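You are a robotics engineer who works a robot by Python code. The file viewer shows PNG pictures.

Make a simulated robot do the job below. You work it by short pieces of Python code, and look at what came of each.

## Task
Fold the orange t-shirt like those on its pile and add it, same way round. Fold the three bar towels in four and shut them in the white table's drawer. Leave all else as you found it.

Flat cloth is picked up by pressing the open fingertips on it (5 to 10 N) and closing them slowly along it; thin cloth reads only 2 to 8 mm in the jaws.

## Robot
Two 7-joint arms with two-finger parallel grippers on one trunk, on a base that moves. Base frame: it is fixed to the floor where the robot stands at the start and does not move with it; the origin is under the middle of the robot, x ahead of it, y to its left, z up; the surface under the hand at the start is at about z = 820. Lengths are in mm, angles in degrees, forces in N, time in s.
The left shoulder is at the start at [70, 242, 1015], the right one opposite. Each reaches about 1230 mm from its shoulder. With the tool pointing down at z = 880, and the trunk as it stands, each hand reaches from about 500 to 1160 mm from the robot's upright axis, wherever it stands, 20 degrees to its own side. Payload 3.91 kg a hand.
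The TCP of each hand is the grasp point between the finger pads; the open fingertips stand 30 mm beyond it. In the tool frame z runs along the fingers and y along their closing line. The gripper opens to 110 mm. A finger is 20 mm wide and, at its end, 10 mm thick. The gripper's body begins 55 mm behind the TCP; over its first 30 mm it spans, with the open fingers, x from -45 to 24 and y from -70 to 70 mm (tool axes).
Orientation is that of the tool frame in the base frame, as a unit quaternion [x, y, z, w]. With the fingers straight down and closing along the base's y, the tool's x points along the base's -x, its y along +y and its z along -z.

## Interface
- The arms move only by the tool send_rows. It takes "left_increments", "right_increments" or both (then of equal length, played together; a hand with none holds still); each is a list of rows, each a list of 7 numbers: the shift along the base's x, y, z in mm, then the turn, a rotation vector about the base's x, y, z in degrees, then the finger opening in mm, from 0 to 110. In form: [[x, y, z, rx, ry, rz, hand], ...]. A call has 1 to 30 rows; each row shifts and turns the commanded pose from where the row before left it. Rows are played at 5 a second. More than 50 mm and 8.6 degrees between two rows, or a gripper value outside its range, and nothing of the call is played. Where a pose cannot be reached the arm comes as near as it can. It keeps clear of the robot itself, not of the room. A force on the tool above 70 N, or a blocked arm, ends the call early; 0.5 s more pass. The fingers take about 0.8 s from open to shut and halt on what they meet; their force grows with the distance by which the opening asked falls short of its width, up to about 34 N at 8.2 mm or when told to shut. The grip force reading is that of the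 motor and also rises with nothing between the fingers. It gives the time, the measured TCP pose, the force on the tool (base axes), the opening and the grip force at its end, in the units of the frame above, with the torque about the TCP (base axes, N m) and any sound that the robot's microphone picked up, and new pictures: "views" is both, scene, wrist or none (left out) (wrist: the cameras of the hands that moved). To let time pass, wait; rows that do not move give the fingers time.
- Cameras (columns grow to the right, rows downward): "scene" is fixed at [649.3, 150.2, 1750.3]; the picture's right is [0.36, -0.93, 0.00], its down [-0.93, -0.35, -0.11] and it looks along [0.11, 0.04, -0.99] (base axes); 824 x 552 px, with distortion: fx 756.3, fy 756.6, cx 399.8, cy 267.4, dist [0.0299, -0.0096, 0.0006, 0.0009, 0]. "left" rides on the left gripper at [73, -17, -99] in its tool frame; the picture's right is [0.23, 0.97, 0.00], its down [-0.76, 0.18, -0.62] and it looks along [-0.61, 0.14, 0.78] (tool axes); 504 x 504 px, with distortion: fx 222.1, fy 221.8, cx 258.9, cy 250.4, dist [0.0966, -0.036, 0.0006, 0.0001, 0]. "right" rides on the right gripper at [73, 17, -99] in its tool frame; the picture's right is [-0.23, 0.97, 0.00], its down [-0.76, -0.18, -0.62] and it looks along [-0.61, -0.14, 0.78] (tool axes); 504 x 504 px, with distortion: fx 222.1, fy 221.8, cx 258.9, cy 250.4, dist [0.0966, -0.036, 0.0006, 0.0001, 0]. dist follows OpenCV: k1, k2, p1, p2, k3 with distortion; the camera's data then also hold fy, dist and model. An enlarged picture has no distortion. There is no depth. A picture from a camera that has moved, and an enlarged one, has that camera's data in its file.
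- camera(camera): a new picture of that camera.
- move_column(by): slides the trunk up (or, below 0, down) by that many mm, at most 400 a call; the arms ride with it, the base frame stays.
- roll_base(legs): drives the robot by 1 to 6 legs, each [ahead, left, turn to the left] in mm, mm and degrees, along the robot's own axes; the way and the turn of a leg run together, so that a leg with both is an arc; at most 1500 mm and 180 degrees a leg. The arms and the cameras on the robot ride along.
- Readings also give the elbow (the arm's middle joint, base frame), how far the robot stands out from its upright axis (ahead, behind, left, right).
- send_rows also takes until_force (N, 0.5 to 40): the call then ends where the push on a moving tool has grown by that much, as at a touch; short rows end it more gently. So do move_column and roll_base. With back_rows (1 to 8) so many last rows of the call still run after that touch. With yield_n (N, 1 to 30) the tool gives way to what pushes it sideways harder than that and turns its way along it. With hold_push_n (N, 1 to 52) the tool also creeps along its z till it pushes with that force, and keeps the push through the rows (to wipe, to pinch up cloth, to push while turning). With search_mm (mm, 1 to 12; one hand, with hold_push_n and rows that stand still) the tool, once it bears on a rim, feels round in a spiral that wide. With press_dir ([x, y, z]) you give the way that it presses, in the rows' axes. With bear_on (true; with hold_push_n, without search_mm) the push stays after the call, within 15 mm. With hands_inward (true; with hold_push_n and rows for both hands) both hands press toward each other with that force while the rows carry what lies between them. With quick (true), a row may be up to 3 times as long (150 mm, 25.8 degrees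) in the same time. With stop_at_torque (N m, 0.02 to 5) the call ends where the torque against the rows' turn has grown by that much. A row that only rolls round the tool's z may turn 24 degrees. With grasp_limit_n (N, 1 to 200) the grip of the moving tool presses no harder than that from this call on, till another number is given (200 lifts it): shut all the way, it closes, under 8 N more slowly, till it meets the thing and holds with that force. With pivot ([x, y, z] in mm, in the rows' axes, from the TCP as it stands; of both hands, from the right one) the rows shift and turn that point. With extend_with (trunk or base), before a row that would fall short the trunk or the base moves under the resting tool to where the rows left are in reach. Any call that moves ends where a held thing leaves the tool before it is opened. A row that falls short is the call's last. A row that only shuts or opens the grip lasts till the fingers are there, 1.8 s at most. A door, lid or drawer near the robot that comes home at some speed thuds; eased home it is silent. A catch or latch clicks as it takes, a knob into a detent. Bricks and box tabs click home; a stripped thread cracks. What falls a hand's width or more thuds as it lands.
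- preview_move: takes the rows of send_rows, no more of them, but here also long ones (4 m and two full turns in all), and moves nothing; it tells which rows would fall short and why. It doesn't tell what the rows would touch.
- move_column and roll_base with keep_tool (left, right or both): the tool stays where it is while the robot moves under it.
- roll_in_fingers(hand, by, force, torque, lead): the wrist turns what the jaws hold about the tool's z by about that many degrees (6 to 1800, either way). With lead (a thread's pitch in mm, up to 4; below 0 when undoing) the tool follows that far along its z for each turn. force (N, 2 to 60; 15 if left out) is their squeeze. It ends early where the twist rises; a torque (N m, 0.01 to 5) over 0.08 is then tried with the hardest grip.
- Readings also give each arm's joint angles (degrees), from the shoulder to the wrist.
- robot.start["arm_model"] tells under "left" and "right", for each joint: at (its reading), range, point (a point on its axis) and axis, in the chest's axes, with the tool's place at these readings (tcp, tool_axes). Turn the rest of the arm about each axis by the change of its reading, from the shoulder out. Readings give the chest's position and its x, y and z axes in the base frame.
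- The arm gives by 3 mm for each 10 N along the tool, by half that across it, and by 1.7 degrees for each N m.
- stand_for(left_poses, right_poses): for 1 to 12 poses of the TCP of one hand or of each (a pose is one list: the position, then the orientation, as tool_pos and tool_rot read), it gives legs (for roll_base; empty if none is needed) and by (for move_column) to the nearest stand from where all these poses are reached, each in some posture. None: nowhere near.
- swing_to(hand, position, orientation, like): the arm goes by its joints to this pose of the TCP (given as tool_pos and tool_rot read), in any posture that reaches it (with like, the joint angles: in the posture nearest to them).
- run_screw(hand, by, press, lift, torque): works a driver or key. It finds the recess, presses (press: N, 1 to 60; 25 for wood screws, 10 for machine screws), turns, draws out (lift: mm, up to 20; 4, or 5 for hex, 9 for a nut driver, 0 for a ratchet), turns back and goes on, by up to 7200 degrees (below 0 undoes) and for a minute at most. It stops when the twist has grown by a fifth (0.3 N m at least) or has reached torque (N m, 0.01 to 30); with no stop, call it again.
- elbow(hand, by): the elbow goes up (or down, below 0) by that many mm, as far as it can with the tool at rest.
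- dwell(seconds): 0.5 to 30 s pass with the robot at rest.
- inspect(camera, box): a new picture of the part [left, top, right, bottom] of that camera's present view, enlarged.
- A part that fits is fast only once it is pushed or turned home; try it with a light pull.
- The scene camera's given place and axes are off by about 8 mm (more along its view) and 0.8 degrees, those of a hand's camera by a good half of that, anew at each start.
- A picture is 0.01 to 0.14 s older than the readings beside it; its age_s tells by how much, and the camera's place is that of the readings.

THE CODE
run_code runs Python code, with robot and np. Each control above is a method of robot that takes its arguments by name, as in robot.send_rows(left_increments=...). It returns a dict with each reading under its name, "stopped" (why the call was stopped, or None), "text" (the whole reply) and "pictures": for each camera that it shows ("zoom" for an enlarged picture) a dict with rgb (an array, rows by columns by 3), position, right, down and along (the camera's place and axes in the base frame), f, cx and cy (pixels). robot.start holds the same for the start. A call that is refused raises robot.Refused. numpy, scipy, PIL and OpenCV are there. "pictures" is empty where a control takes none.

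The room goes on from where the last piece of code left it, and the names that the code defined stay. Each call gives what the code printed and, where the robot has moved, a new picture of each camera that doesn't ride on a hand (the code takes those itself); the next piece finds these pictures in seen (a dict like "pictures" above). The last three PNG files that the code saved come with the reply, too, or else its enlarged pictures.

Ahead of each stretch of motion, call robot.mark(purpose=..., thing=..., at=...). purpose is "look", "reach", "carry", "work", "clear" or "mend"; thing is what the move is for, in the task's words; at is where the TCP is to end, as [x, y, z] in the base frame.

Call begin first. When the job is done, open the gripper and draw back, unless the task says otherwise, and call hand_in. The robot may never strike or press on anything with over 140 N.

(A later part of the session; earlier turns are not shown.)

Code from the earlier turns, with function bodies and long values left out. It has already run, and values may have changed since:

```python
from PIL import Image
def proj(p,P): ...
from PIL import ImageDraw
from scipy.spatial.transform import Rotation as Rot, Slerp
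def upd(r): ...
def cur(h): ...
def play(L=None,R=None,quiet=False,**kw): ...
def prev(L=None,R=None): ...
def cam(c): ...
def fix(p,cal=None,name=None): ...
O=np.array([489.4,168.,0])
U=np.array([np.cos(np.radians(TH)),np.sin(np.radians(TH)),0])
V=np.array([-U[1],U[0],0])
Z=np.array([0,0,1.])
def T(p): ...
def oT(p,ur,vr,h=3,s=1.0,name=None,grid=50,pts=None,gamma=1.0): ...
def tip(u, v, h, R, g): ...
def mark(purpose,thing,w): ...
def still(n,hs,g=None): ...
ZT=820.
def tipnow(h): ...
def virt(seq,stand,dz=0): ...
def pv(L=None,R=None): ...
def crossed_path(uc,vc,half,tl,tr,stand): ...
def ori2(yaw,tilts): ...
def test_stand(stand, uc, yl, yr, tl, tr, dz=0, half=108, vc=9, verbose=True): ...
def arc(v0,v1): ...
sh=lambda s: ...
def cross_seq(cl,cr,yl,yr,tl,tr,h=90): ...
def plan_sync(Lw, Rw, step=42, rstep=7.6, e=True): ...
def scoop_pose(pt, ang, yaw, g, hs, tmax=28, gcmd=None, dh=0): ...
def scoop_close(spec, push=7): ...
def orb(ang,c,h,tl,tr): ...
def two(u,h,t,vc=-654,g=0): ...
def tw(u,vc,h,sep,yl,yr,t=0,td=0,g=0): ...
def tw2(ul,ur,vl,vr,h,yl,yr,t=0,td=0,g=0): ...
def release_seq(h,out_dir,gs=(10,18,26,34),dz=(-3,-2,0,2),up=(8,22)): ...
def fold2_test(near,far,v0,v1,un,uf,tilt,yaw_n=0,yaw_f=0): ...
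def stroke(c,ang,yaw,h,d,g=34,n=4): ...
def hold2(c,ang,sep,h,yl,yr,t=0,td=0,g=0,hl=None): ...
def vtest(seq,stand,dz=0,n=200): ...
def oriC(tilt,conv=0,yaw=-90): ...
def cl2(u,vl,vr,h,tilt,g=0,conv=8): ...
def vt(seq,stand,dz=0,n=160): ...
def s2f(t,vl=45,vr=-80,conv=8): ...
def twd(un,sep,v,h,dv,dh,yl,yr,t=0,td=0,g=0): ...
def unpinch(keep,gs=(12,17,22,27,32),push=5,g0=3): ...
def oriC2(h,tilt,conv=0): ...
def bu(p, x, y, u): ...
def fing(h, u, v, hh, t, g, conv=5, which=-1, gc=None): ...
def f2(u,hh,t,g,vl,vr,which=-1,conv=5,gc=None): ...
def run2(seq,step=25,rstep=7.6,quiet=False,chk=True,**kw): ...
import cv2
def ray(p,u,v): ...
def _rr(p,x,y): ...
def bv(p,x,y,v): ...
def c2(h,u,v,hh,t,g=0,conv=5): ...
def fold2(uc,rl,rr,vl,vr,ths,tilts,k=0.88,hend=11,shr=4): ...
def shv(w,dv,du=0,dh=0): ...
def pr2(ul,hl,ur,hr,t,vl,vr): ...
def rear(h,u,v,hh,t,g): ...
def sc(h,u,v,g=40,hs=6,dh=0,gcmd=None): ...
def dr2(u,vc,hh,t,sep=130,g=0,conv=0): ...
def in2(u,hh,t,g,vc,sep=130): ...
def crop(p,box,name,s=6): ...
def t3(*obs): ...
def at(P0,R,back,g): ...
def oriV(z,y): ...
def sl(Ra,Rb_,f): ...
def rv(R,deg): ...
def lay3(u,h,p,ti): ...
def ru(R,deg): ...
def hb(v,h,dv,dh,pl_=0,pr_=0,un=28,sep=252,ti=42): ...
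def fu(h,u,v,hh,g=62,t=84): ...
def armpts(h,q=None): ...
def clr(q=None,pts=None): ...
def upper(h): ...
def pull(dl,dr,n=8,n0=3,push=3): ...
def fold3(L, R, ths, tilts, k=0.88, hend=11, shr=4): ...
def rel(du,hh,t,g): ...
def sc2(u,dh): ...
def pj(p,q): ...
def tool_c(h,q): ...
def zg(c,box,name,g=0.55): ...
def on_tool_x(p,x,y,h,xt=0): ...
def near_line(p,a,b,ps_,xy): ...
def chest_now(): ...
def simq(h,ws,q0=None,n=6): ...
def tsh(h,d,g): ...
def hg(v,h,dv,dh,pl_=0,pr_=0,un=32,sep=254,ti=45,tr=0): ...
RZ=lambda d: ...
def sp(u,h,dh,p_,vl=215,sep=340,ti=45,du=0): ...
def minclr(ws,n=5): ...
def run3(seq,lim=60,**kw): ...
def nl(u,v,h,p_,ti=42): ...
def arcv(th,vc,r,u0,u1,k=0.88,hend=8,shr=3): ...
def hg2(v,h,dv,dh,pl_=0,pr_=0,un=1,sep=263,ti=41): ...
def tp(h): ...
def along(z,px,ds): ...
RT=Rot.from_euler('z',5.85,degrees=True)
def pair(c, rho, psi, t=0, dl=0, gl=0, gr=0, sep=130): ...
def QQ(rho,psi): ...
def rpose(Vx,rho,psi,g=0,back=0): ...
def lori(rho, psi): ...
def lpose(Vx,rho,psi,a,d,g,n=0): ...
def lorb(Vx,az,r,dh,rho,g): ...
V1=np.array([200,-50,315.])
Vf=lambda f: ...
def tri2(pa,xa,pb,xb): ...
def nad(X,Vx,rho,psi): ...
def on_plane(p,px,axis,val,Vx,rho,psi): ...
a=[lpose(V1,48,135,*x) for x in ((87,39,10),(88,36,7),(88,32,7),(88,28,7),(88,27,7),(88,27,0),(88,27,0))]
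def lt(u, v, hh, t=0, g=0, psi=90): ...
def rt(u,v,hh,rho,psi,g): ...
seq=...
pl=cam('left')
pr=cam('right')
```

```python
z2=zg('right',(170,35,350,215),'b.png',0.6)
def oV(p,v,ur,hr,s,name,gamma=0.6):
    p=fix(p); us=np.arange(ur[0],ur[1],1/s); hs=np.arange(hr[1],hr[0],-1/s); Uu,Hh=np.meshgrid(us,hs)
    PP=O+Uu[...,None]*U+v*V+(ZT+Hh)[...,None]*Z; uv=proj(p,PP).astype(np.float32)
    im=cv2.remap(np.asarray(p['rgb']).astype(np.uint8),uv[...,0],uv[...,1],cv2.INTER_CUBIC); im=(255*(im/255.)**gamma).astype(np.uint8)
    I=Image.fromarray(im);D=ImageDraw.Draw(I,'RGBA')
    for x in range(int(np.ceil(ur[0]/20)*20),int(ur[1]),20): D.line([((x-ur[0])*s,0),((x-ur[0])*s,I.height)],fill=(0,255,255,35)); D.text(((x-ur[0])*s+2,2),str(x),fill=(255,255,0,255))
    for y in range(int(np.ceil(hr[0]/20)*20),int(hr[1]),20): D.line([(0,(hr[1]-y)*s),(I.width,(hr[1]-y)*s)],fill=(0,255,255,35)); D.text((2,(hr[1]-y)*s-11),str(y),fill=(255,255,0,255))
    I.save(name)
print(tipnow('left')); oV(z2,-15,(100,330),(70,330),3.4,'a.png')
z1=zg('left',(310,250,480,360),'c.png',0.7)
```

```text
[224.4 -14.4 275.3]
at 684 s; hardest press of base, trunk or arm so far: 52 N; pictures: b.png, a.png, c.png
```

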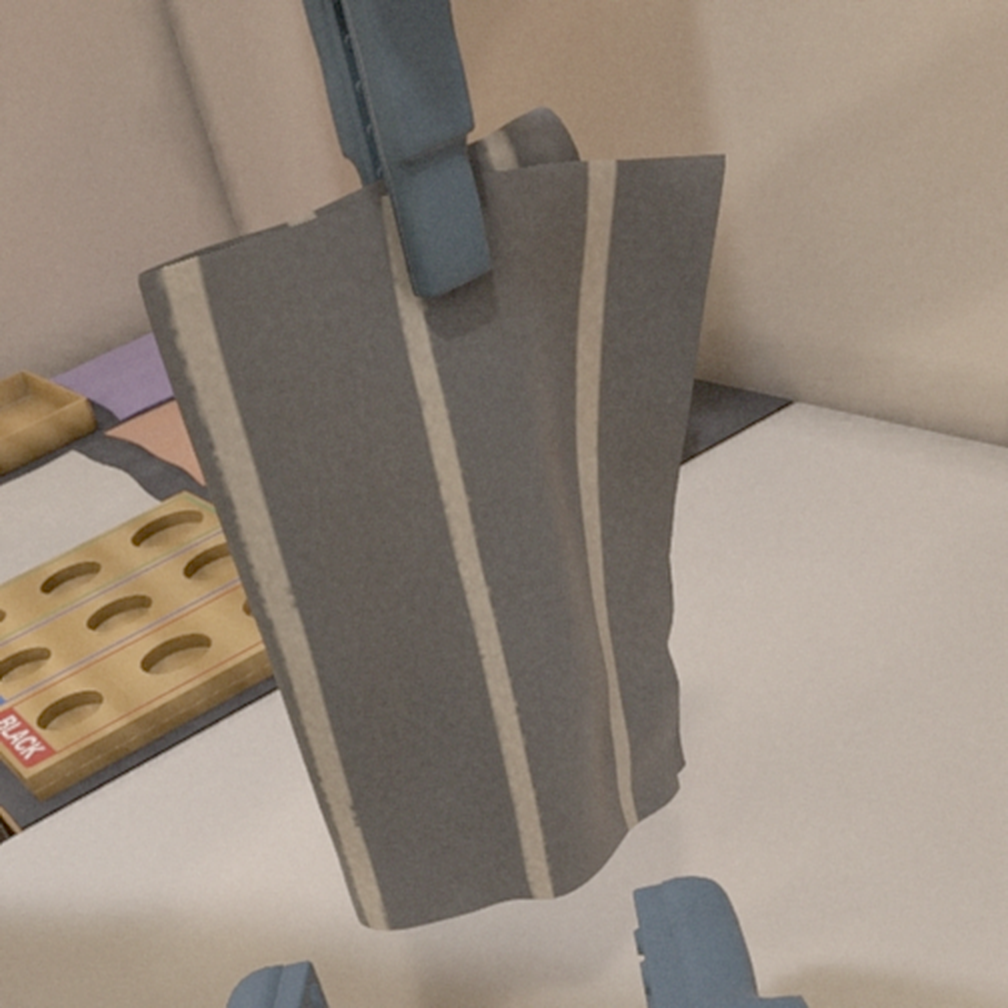

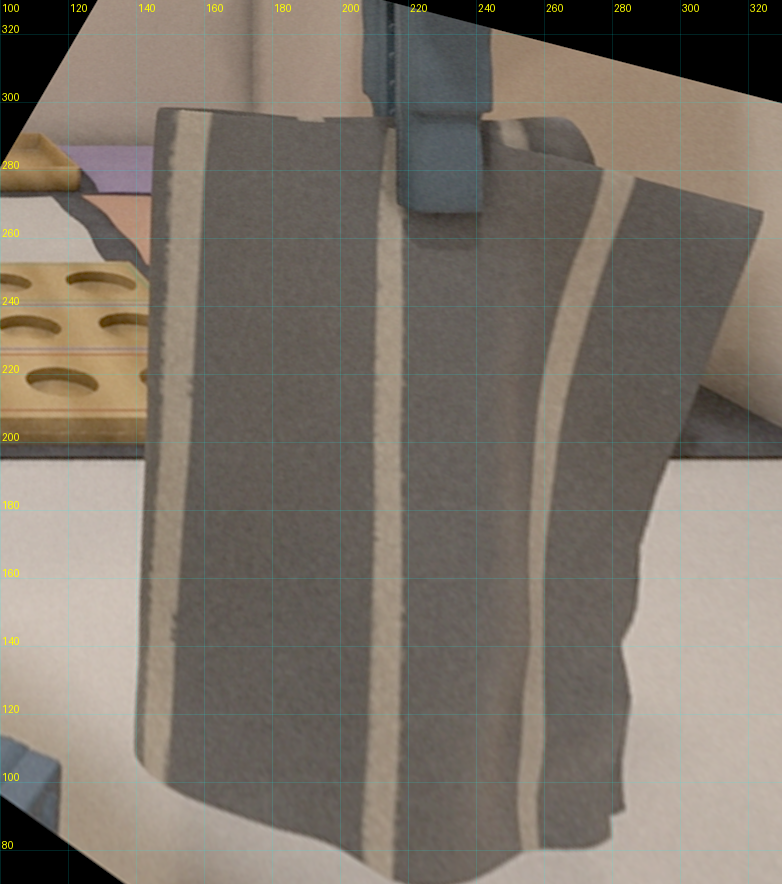

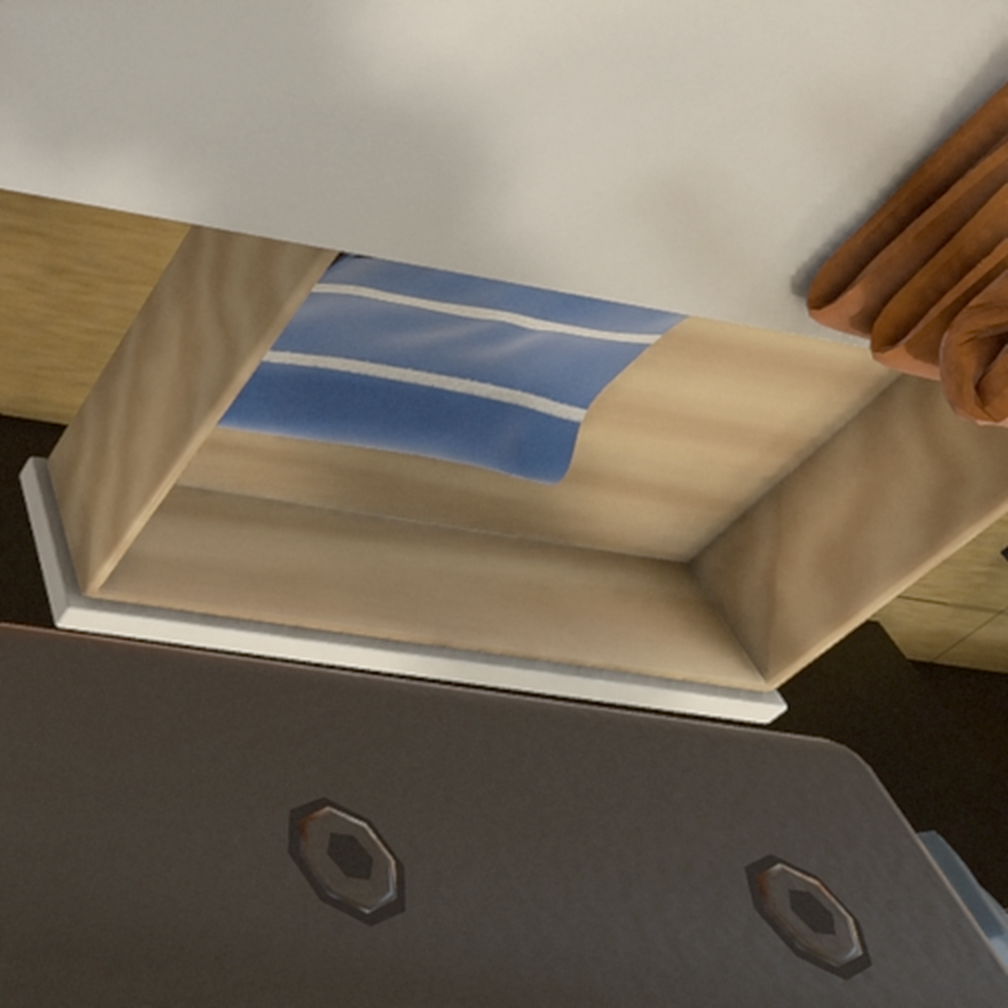

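```python
def ltf(u,v,hh,t,g):   # by the inner tip edge of the finger on the +v side; t: tips lean toward +v
    c,s=np.cos(np.radians(t)),np.sin(np.radians(t)); return lt(u,v-c*g/2,hh-s*g/2,-t,g)
u0=-125
Lc=[lt(130,-90,255),lt(0,-220,215),lt(-100,-345,178),lt(u0,-388,140)]
Rc=[rt(-40,-430,255,76,138,30),rt(-180,-600,215,68,128,20),rt(-290,-715,160,62,118,10),rt(-325,-740,140,60,115,0)]
Ll=[lt(u0,-390,92,-2),lt(u0,-414,70,-6),lt(u0,-456,55,-10),lt(u0,-505,24,-13),lt(u0,-540,-16,-15),lt(u0,-562,-54,-15),lt(u0,-573,-76,-15)]
Lr=[ltf(u0,-573,-85,12,18),ltf(u0,-573,-85,8,30),ltf(u0,-574,-85,4,42),ltf(u0,-588,-82,1,42),ltf(u0,-590,-62,0,42),ltf(u0,-560,0,0,42)]
q=simq('left',Lc+Ll+Lr); print(); simq('right',Rc)
a,b=plan_sync(Lc+Ll+Lr[:4],Rc+[Rc[-1]]*(len(Ll)+4),step=36,rstep=7.6); print(len(a)); _=prev(a,b)
```

```text
[  91.   21.  -82.   98.   92.  -98. -103.] err 0.0 elb [-18. 383. 406.] wr [130. -90. 475.] 
   [ 89.   9. -84. 104.  90. -96. -85.] err 0.0 elb [  3. 278. 386.] wr [  -0. -220.  435.] 
   [ 87.  -5. -87. 101.  88. -94. -74.] err 0.0 elb [ -1. 145. 367.] wr [-100. -345.  398.] 
   [ 85. -10. -89.  98.  85. -92. -73.] err 0.0 elb [-11.  99. 347.] wr [-125. -388.  360.] 
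   [ 83. -11. -93.  96.  83. -91. -73.] err 0.0 elb [-16.  91. 326.] wr [-125. -398.  312.] 
   [ 81. -15. -94.  90.  83. -94. -75.] err 0.0 elb [-29.  54. 311.] wr [-125. -437.  289.] 
   [  77.  -21.  -93.   81.   80. -100.  -78.] err 0.0 elb [-56.   2. 281.] wr [-125. -494.  272.] 
   [  70.  -23.  -90.   76.   72. -100.  -81.] err 24.7 elb [-82. -19. 229.] wr [-122. -518.  241.] 
   [ 66. -23. -90.  74.  67. -95. -83.] err 52.8 elb [-96. -19. 193.] wr [-121. -519.  202.] 
   [ 61. -23. -90.  73.  62. -91. -85.] err 67.2 elb [-113.  -19.  161.] wr [-123. -519.  164.] 
   [ 59. -23. -90.  72.  59. -89. -86.] err 74.5 elb [-123.  -19.  144.] wr [-125. -520.  143.] 
   [ 58. -23. -90.  71.  57. -86. -87.] err 72.8 elb [-128.  -19.  135.] wr [-126. -519.  132.] 
   [ 58. -23. -90.  71.  57. -83. -87.] err 66.6 elb [-128.  -19.  135.] wr [-126. -519.  131.] 
   [ 58. -23. -90.  71.  57. -81. -87.] err 61.2 elb [-128.  -19.  134.] wr [-126. -519.  130.] 
   [ 58. -23. -90.  71.  57. -78. -87.] err 63.0 elb [-128.  -19.  136.] wr [-126. -519.  132.] 
   [ 60. -23. -90.  72.  59. -77. -86.] err 61.8 elb [-119.  -19.  150.] wr [-124. -520.  151.] 
   [ 67. -23. -90.  75.  67. -83. -83.] err 42.0 elb [-91. -19. 206.] wr [-121. -519.  216.] 

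   [ 115.  107. -121.  132.  -45.   24.  -58.] err 0.0 elb [-642. -787.  320.] wr [-183. -589.  308.] 269
   [ 107.  130. -109.  129.  -48.   44.  -61.] err 0.0 elb [-840. -695.  284.] wr [-341. -726.  297.] 251
   [  97.  140. -106.  123.  -43.   47.  -72.] err 0.0 elb [-926. -632.  334.] wr [-462. -806.  263.] 236
   [  84.  140. -106.  121.  -30.   41.  -86.] err 0.0 elb [-928. -633.  423.] wr [-498. -821.  250.] 239
31
PREVIEW left hand would fall short: row 23, 24, 25, 26, 27, 28, 29, 30 (row 23: the arm would meet the robot's body; short by 29.0 mm and 1.0 degrees; no clear posture reaches the last pose from here; it does with the base -141.0 mm ahead and -141.0 to the left; with extend_with the robot looks for a place from which the rows are in reach)
at 684 s; hardest press of base, trunk or arm so far: 52 N; pictures: scene
```

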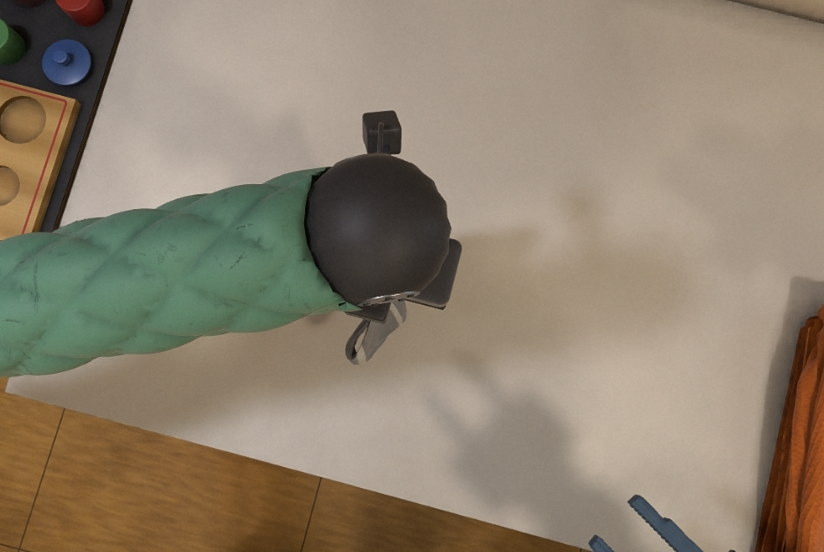

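```python
def l2(u,v,hh,t=0,g=0,psi=270): return lt(u,v,hh,t,g,psi)
def l2f(u,v,hh,t,g):   # by the inner tip edge of the finger on the -v side; tips lean toward -v by t
    c,s=np.cos(np.radians(t)),np.sin(np.radians(t)); return l2(u,v+c*g/2,hh+ -s*g/2,t,g)
u0=-128
Lc=[l2(165,-80,262,2,psi=130),l2(70,-190,235,6,psi=175),l2(-40,-330,205,12,psi=220),l2(-110,-480,175,20,psi=255),l2(u0,-590,135,27,psi=270)]
Rc=[rt(95,-410,280,72,136,34),rt(120,-570,280,62,120,30),rt(135,-700,270,52,104,26),rt(140,-750,262,48,96,24),rt(140,-760,260,46,94,24)]
Ll=[l2(u0,-612,92,28),l2(u0,-590,68,26),l2(u0,-550,52,24),l2(u0,-502,22,20),l2(u0,-467,-17,17),l2(u0,-445,-54,14),l2(u0,-434,-76,12)]
Lr=[l2f(u0,-434,-85,10,18),l2f(u0,-434,-85,7,30),l2f(u0,-433,-85,4,42),l2f(u0,-420,-82,1,42),l2f(u0,-418,-62,0,42),l2f(u0,-440,10,0,42)]
q=simq('left',Lc+Ll+Lr); print(); simq('right',Rc)
a,b=plan_sync(Lc+Ll+Lr[:4],Rc+[Rc[-1]]*(len(Ll)+4),step=36,rstep=7.6); print(len(a)); _=prev(a,b)
z=Lr[0]; y=z[1].apply([0,1,0]); print([np.round(T(z[0]+30*z[1].apply([0,0,1])+s*y*9),1) for s in (1,-1)])
print(bv(z1,85/2,592/2,-352),bv(z1,340/2,255/2,-352),np.asarray(z1['rgb']).shape)
```

```text
[ 91.  21. -81.  94.  92. -97. -67.] err 0.0 elb [-19. 387. 408.] wr [165. -72. 482.] 
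   [ 89.  14. -82. 100.  91. -92.  -9.] err 0.0 elb [ -4. 324. 388.] wr [  70. -167.  454.] 
   [ 86.   2. -83. 102.  85. -86.  49.] err 0.0 elb [  4. 210. 357.] wr [ -40. -284.  420.] 
   [ 80. -11. -83.  95.  76. -79.  90.] err 0.0 elb [-20.  83. 311.] wr [-110. -405.  382.] 
   [ 79. -20. -88.  83.  72. -68. 104.] err 0.0 elb [-51.   3. 297.] wr [-128. -490.  331.] 
   [ 76. -22. -91.  80.  71. -65. 103.] err 0.0 elb [-63. -12. 278.] wr [-128. -509.  286.] 
   [ 74. -20. -91.  82.  69. -67. 103.] err 0.0 elb [-61.   3. 258.] wr [-128. -494.  266.] 
   [ 73. -17. -91.  86.  68. -69. 104.] err 0.0 elb [-53.  34. 242.] wr [-128. -461.  253.] 
   [ 71. -13. -92.  90.  67. -72. 104.] err 0.0 elb [-46.  67. 225.] wr [-128. -427.  229.] 
   [ 70. -11. -95.  92.  66. -73. 104.] err 0.0 elb [-45.  91. 209.] wr [-128. -403.  193.] 
   [ 69. -10. -97.  92.  65. -74. 104.] err 0.0 elb [-47. 101. 197.] wr [-128. -392.  159.] 
   [ 68.  -9. -99.  91.  65. -74. 104.] err 0.0 elb [-49. 103. 191.] wr [-128. -388.  139.] 
   [  68.   -9. -100.   91.   66.  -75.  103.] err 0.0 elb [-50. 104. 190.] wr [-128. -387.  130.] 
   [  69.  -10. -100.   90.   67.  -77.  103.] err 0.0 elb [-49.  98. 195.] wr [-128. -392.  131.] 
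   [  69.  -10. -100.   90.   68.  -80.  103.] err 0.0 elb [-48.  93. 201.] wr [-128. -397.  133.] 
   [  70.  -10. -101.   90.   70.  -82.  104.] err 0.0 elb [-45.  93. 208.] wr [-128. -395.  138.] 
   [  71.  -10. -100.   91.   71.  -84.  104.] err 0.0 elb [-41.  92. 220.] wr [-128. -397.  158.] 
   [ 74. -13. -95.  91.  74. -89. 105.] err 0.0 elb [-37.  73. 250.] wr [-128. -419.  230.] 

   [ 130.   88. -135.  122.  -49.   18.  -47.] err 0.0 elb [-487. -800.  395.] wr [ -50. -560.  348.] 305
   [ 131.   94. -130.  113.  -75.   32.  -19.] err 0.0 elb [-530. -801.  363.] wr [ -48. -667.  383.] 331
   [ 131.   94. -127.  104.  -89.   43.   -4.] err 0.0 elb [-529. -802.  366.] wr [ -33. -742.  405.] 346
   [ 131.   93. -127.  101.  -94.   46.    3.] err 0.0 elb [-521. -802.  373.] wr [ -23. -767.  409.] 347
   [ 131.   92. -127.  100.  -95.   48.    5.] err 0.0 elb [-516. -802.  377.] wr [ -18. -771.  413.] 349
37
PREVIEW every row is in reach
[array([-128. , -416.3,  -88.1]), array([-128., -434.,  -85.])]
[-282.5 -352.   -40.2] [ -25.9 -352.   -29.1] (504, 504, 3)
at 684 s; hardest press of base, trunk or arm so far: 52 N; pictures: scene
```

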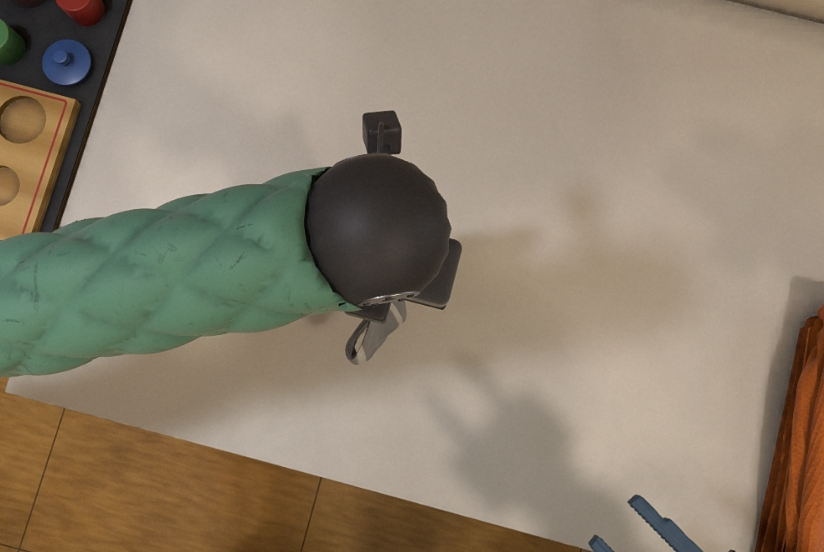

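```python
Lc=[l2(165,-80,262,2,psi=130),l2(70,-190,235,5,psi=175),l2(-40,-330,205,10,psi=220),l2(-110,-480,175,16,psi=257),l2(u0,-582,118,22,psi=270)]
seq=list(zip(Lc,Rc))
mark('carry','grey bar towel',l2(u0,-426,-76,12))
r=run3(seq,lim=100,step=34,rstep=7.8)
pl=cam('left'); Image.fromarray((255*(np.asarray(pl['rgb'])/255.)**0.7).astype(np.uint8)).resize((1008,1008),Image.LANCZOS).save('a.png')
oT(pl,(-300,20),(-790,-330),-95,2,'b.png',gamma=0.7); print(tipnow('left'))
```

```text
predicted clearance 279
t 690.2 stopped None
  left [420.4, -412.3, 965.0] F [-0.1, -0.1, -0.4] open 3.1 gf 28.3 J [76.6, -20.8, -86.7, 83.2, 71.4, -74.0, 102.9] elb [429.0, 166.0, 1102.0]
  right [685.7, -577.7, 1100.0] F [0.1, 0.3, -0.4] open 25.0 gf 0.1 J [121.5, 92.8, -117.0, 100.7, -95.3, 48.4, 5.7] elb [49.0, -677.0, 1203.0]
  >> left joints allow a turn about the tool's z of: [270.0, -70.0] | right joints allow a turn about the tool's z of: [160.0, -170.0] | hardest press of base, trunk or arm so far: 52 N | stops so far: 2
clearance (352, array([  15., -770.,  378.]), 375)
[-128.  -581.7  117.3]
at 691 s; hardest press of base, trunk or arm so far: 52 N; pictures: scene, a.png, b.png
```

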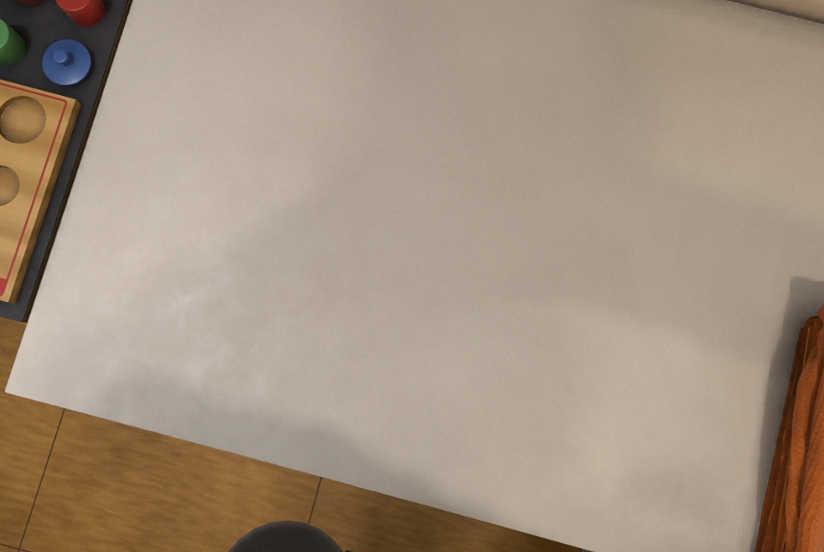

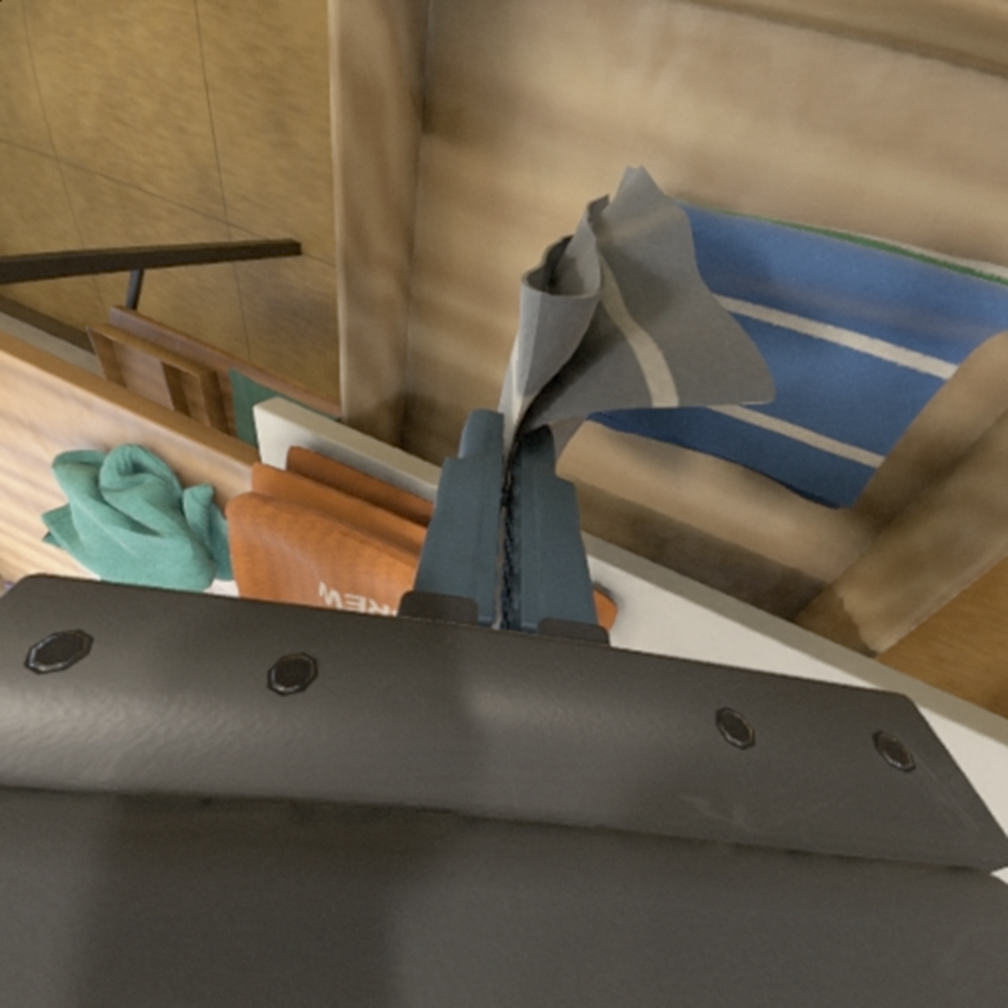

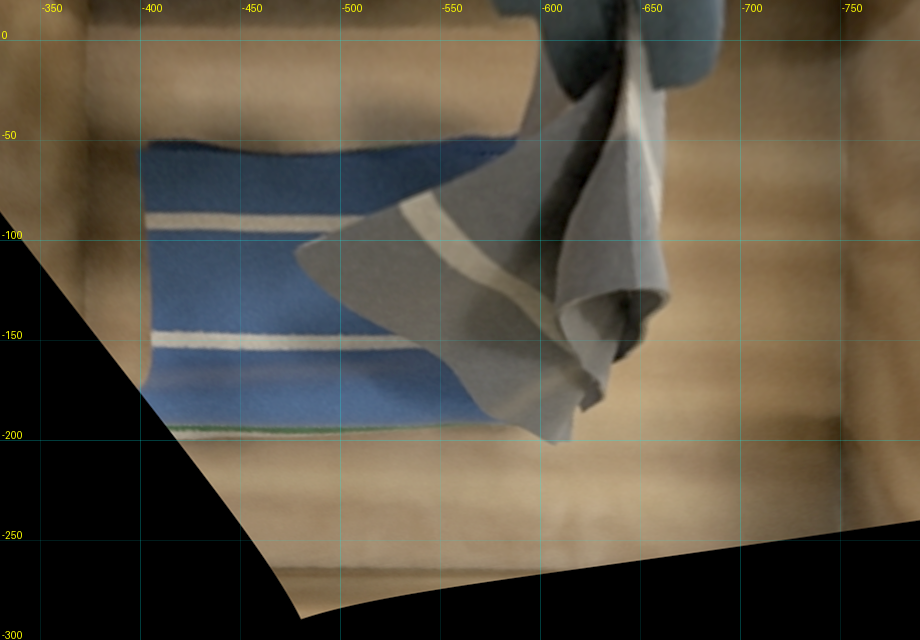

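```python
seq=[l2(-134,-587,86,22),l2(-138,-563,68,15),l2(-138,-521,50,8),l2(-137,-483,20,4),l2(-135,-457,-18,3)]
mark('carry','grey bar towel',l2(-122,-424,-78,6))
a,b=plan_sync(seq,[cur('right')]*len(seq),step=20,rstep=7.6); _=prev(a,None)
assert 'every row' in _['text']
r=play(a,None)
pl=cam('left'); Image.fromarray((255*(np.asarray(pl['rgb'])/255.)**0.7).astype(np.uint8)).resize((1008,1008),Image.LANCZOS).save('a.png')
oT(pl,(-300,20),(-700,-330),-90,2,'b.png',gamma=0.7); print(tipnow('left'))
```

```text
PREVIEW every row is in reach
t 693.6 stopped None
  left [400.9, -299.5, 833.0] F [-0.2, -0.2, 0.1] open 3.1 gf 29.3 J [74.4, -15.5, -97.6, 88.2, 73.9, -83.2, 105.2] elb [436.0, 214.0, 1072.0]
  >> left joints allow a turn about the tool's z of: [270.0, -70.0] | hardest press of base, trunk or arm so far: 52 N | stops so far: 2
[-135.8 -457.5  -17. ]
at 694 s; hardest press of base, trunk or arm so far: 52 N; pictures: scene, a.png, b.png
```

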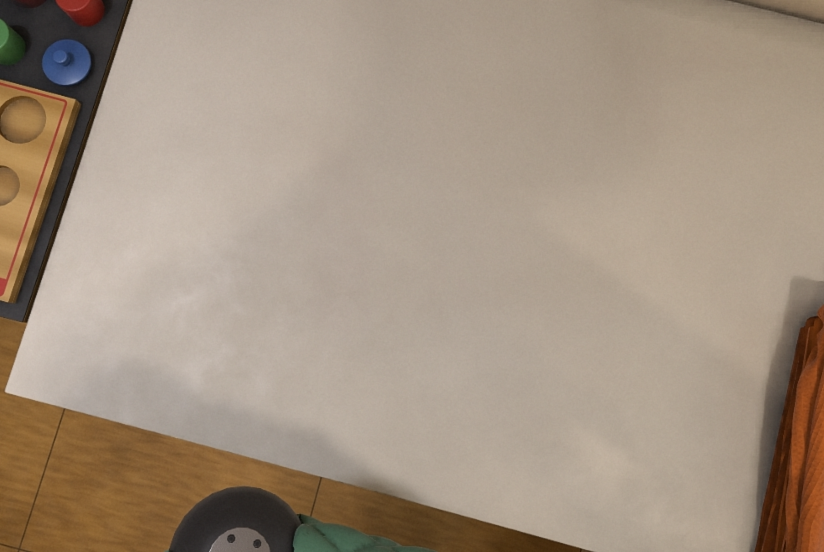

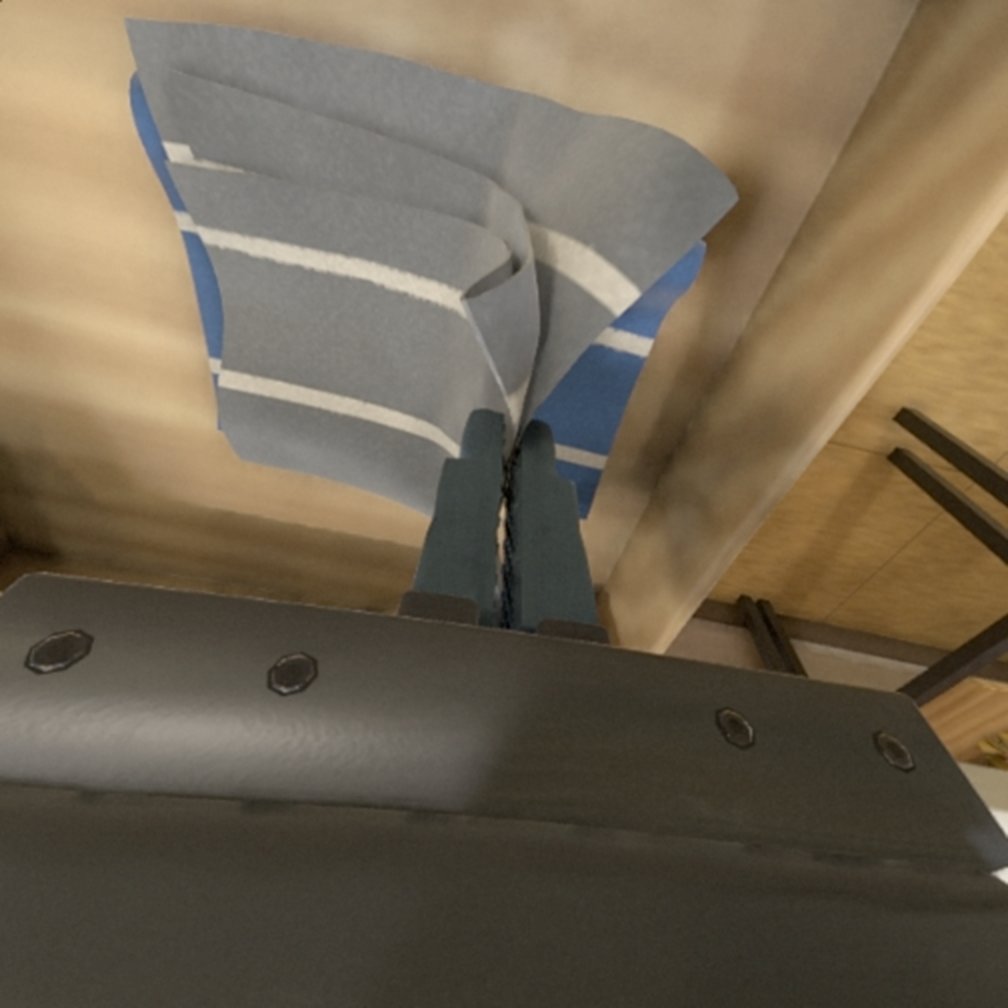

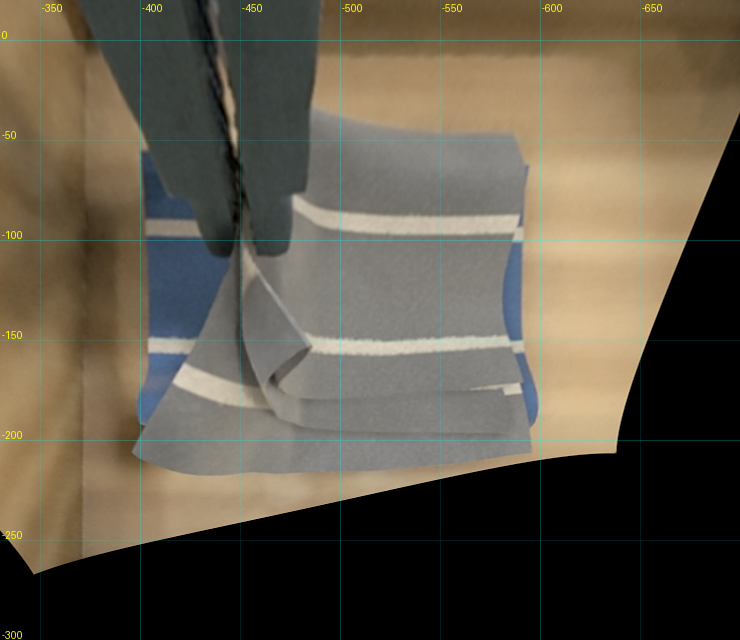

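```python
seq=[l2(-134,-440,-48,5),l2(-133,-429,-68,8),l2(-133,-425,-78,10)]
a,b=plan_sync(seq,[cur('right')]*len(seq),step=14,rstep=7.6); _=prev(a,None)
assert 'every row' in _['text']
r=play(a,None)
pl=cam('left'); Image.fromarray((255*(np.asarray(pl['rgb'])/255.)**0.7).astype(np.uint8)).resize((1008,1008),Image.LANCZOS).save('a.png')
oT(pl,(-300,20),(-700,-330),-90,2,'b.png',gamma=0.7); print(tipnow('left'))
```

```text
PREVIEW every row is in reach
t 695.9 stopped None
  left [400.2, -262.9, 771.6] F [-0.3, -0.1, 0.3] open 3.1 gf 28.4 J [70.3, -9.3, -100.7, 93.0, 66.5, -74.3, 105.9] elb [434.0, 270.0, 1029.0]
  >> left joints allow a turn about the tool's z of: [280.0, -90.0] | hardest press of base, trunk or arm so far: 52 N | stops so far: 2
[-132.5 -424.8  -77.9]
at 696 s; hardest press of base, trunk or arm so far: 52 N; pictures: scene, a.png, b.png
```

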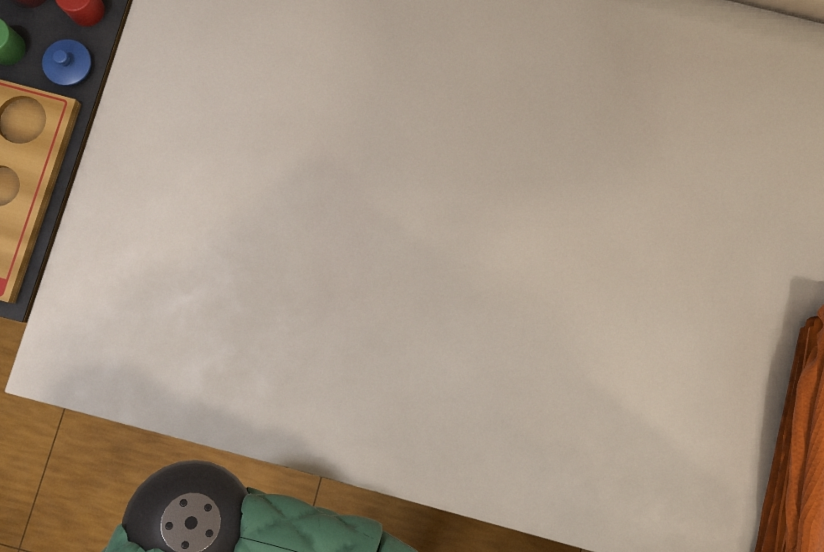

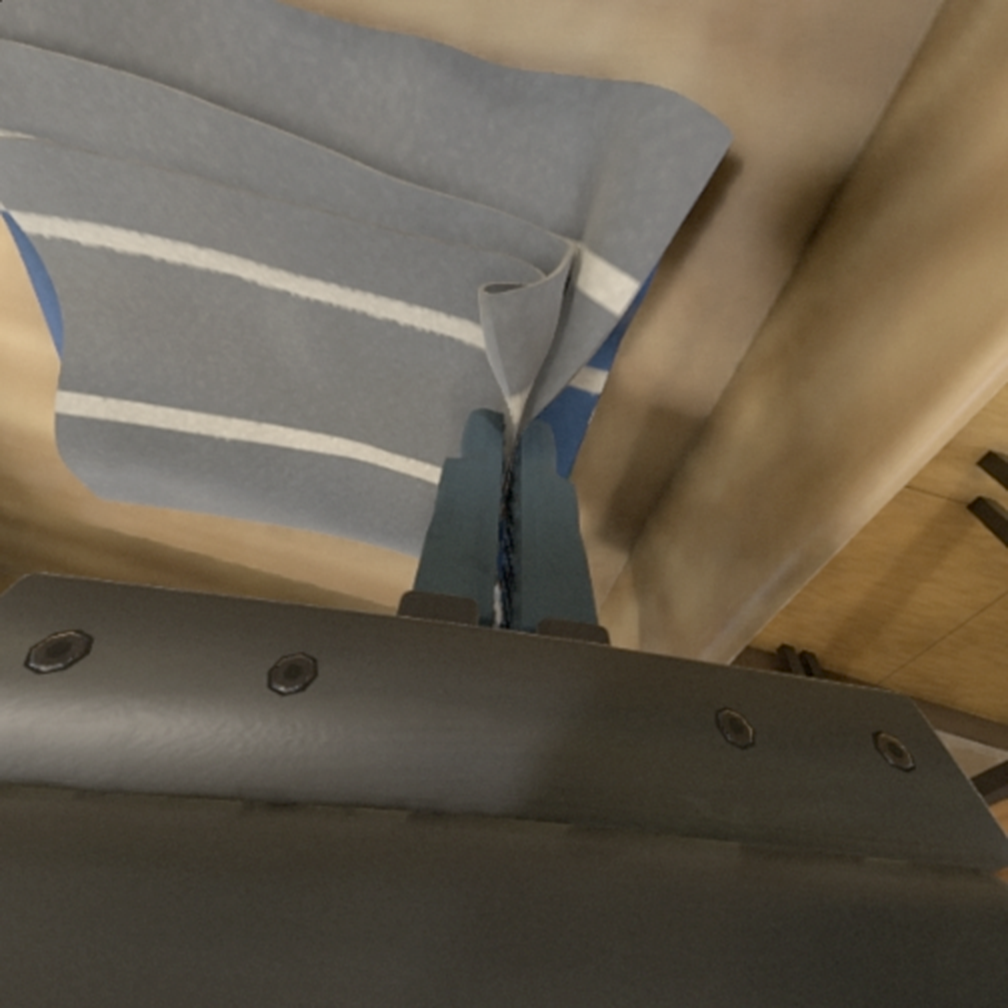

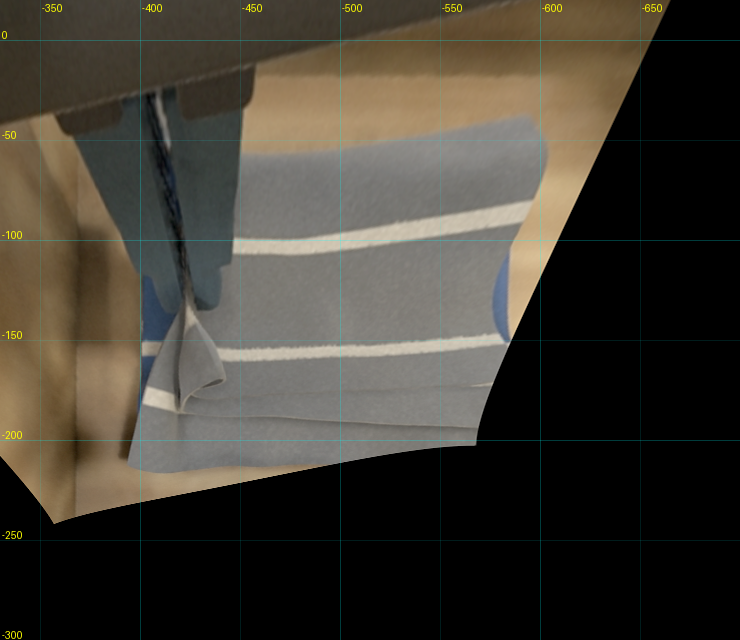

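```python
u1=-133
seq=[l2f(u1,-427,-81,9,16),l2f(u1,-427,-82,6,26),l2f(u1,-427,-82,3,33),l2f(u1,-421,-79,1,32),l2f(u1,-421,-58,0,32)]
mark('clear','grey bar towel',l2(-140,-490,-5,0,80))
a,b=plan_sync(seq,[cur('right')]*len(seq),step=6,rstep=7.6); r=play(a,None,quiet=True)
seq=[l2(-135,-425,-32,0,40),l2(-140,-490,-5,0,80)]
a,b=plan_sync(seq,[cur('right')]*len(seq),step=26,rstep=7.6); _=prev(a,None); r=play(a,None)
pl=cam('left'); Image.fromarray((255*(np.asarray(pl['rgb'])/255.)**0.7).astype(np.uint8)).resize((1008,1008),Image.LANCZOS).save('a.png')
oT(pl,(-270,0),(-650,-350),-88,3,'b.png',gamma=0.7,grid=20); print(tipnow('left'))
```

```text
PREVIEW every row is in reach
t 699.7 stopped None
  left [400.8, -333.8, 844.7] F [-0.2, 0.1, -0.3] open 79.6 gf 0.1 J [75.2, -20.1, -97.1, 82.5, 76.3, -85.7, 103.9] elb [427.0, 173.0, 1083.0]
  >> left joints allow a turn about the tool's z of: [270.0, -70.0] | hardest press of base, trunk or arm so far: 52 N | stops so far: 2
[-139.5 -490.3   -5.3]
at 700 s; hardest press of base, trunk or arm so far: 52 N; pictures: scene, a.png, b.png
```

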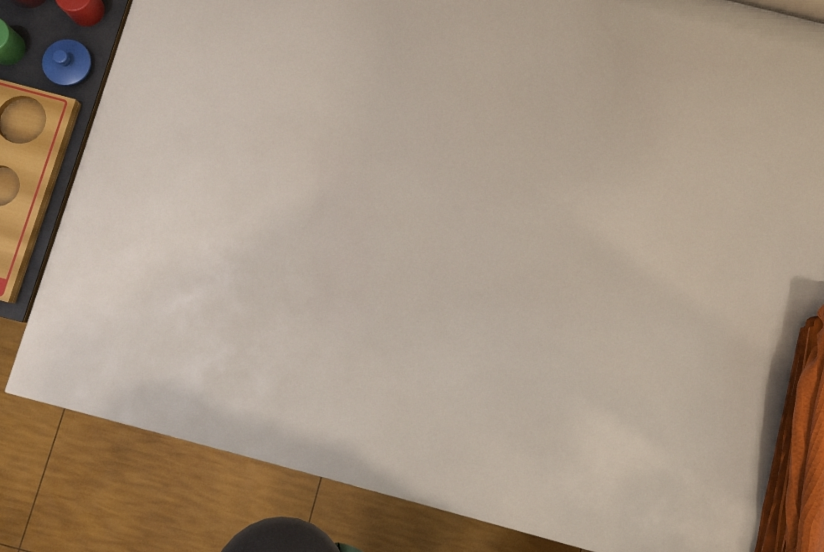

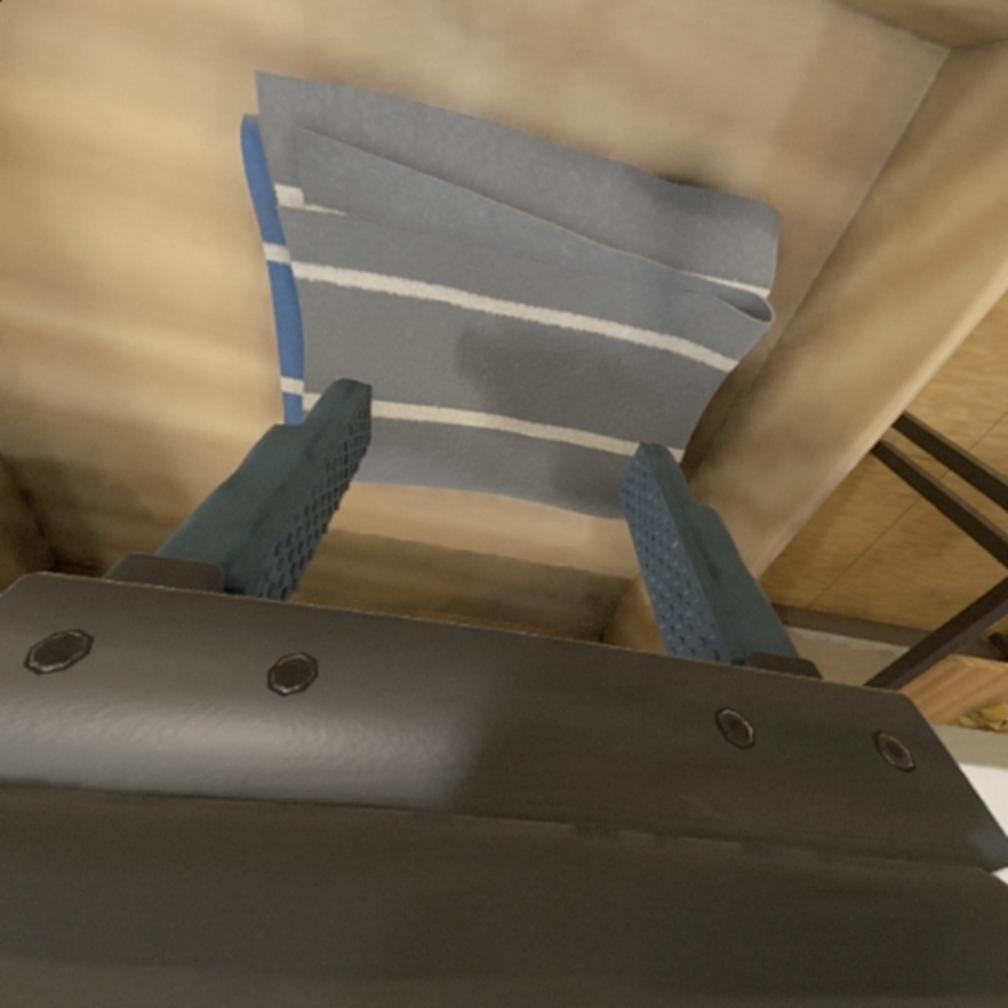

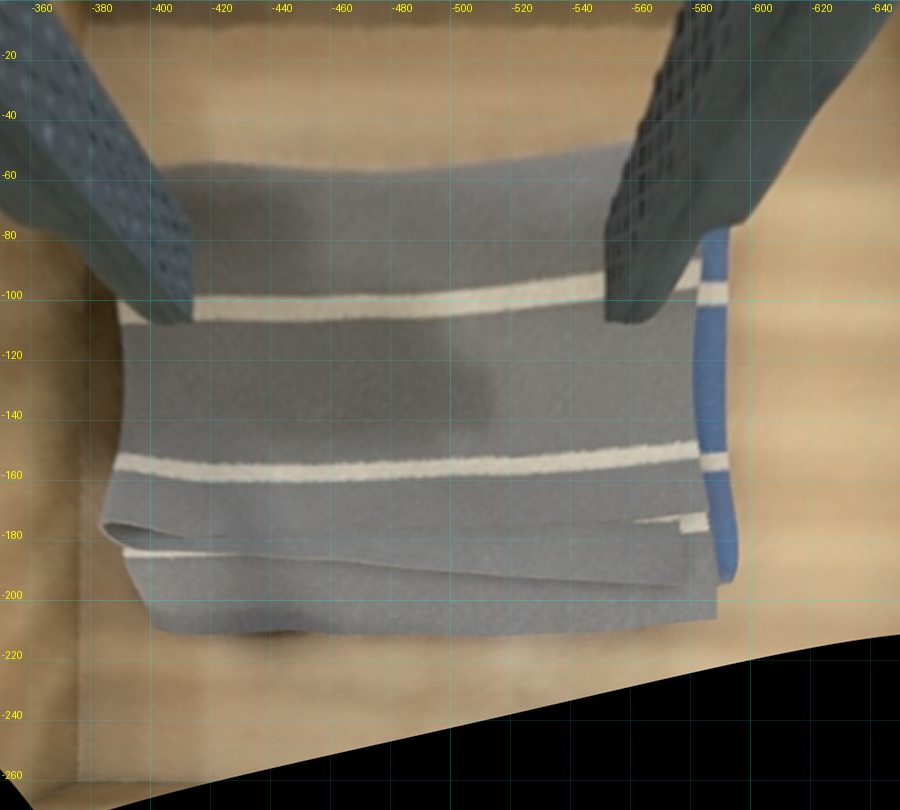

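```python
def fz(n=2):
    r=upd(robot.send_rows(**still(n,['left']))); return np.array(r['left_force'],float),r
mark('mend','grey bar towel',l2(-148,-489,-86,0,100))
seq=[l2(-147,-489,-55,0,100),l2(-148,-489,-80,0,100)]
a,b=plan_sync(seq,[cur('right')]*len(seq),step=22,rstep=7.6); r=play(a+[a[-1]]*2,None)
print(r['text'][:600]); print(tipnow('left'))
pl=cam('left'); Image.fromarray((255*(np.asarray(pl['rgb'])/255.)**0.7).astype(np.uint8)).resize((1008,1008),Image.LANCZOS).save('a.png')
```

```text
t 701.4 stopped None
  left [391.7, -333.5, 769.6] F [-0.2, -0.3, 0.3] open 100.2 gf 0.1 J [71.0, -20.6, -102.0, 79.8, 72.9, -81.8, 103.6] elb [414.0, 167.0, 1046.0]
  >> left joints allow a turn about the tool's z of: [120.0, -70.0] | hardest press of base, trunk or arm so far: 52 N | stops so far: 2
clock: 701.4
left_tool_pos: [391.7, -333.5, 769.6]
left_tool_rot: [-0.052, 0.999, 0.001, -0.001]
left_force: [-0.2, -0.3, 0.3]
left_mean force: [-0.05, -0.26, -0.09]
left_torque: [0.04, -0.04, -0.02]
left_opening: 100.2
left_grasp_force: 0.1
left_joint angles: [71.0, -20.6, -102.0, 79.8, 72.9, -81.8, 103.6]
left_elbow: [414.0, 167.0, 1046.0]
right_tool_pos: [685.6, -578.7, 1099.9]
right_tool_rot: [0.917, 0.079, 0.39, -0.033]
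right_force: [0.3, 0.3, -0.2]
right_mean force: [0.22, 0.36, -0.24]
right_torque: [-0.04, 0.03, -0.02]
right_opening: 25.0
right_grasp_force: 0.0
right_joint angles: [121.
[-148.4 -488.9  -80.4]
at 701 s; hardest press of base, trunk or arm so far: 52 N; pictures: scene, a.png
```

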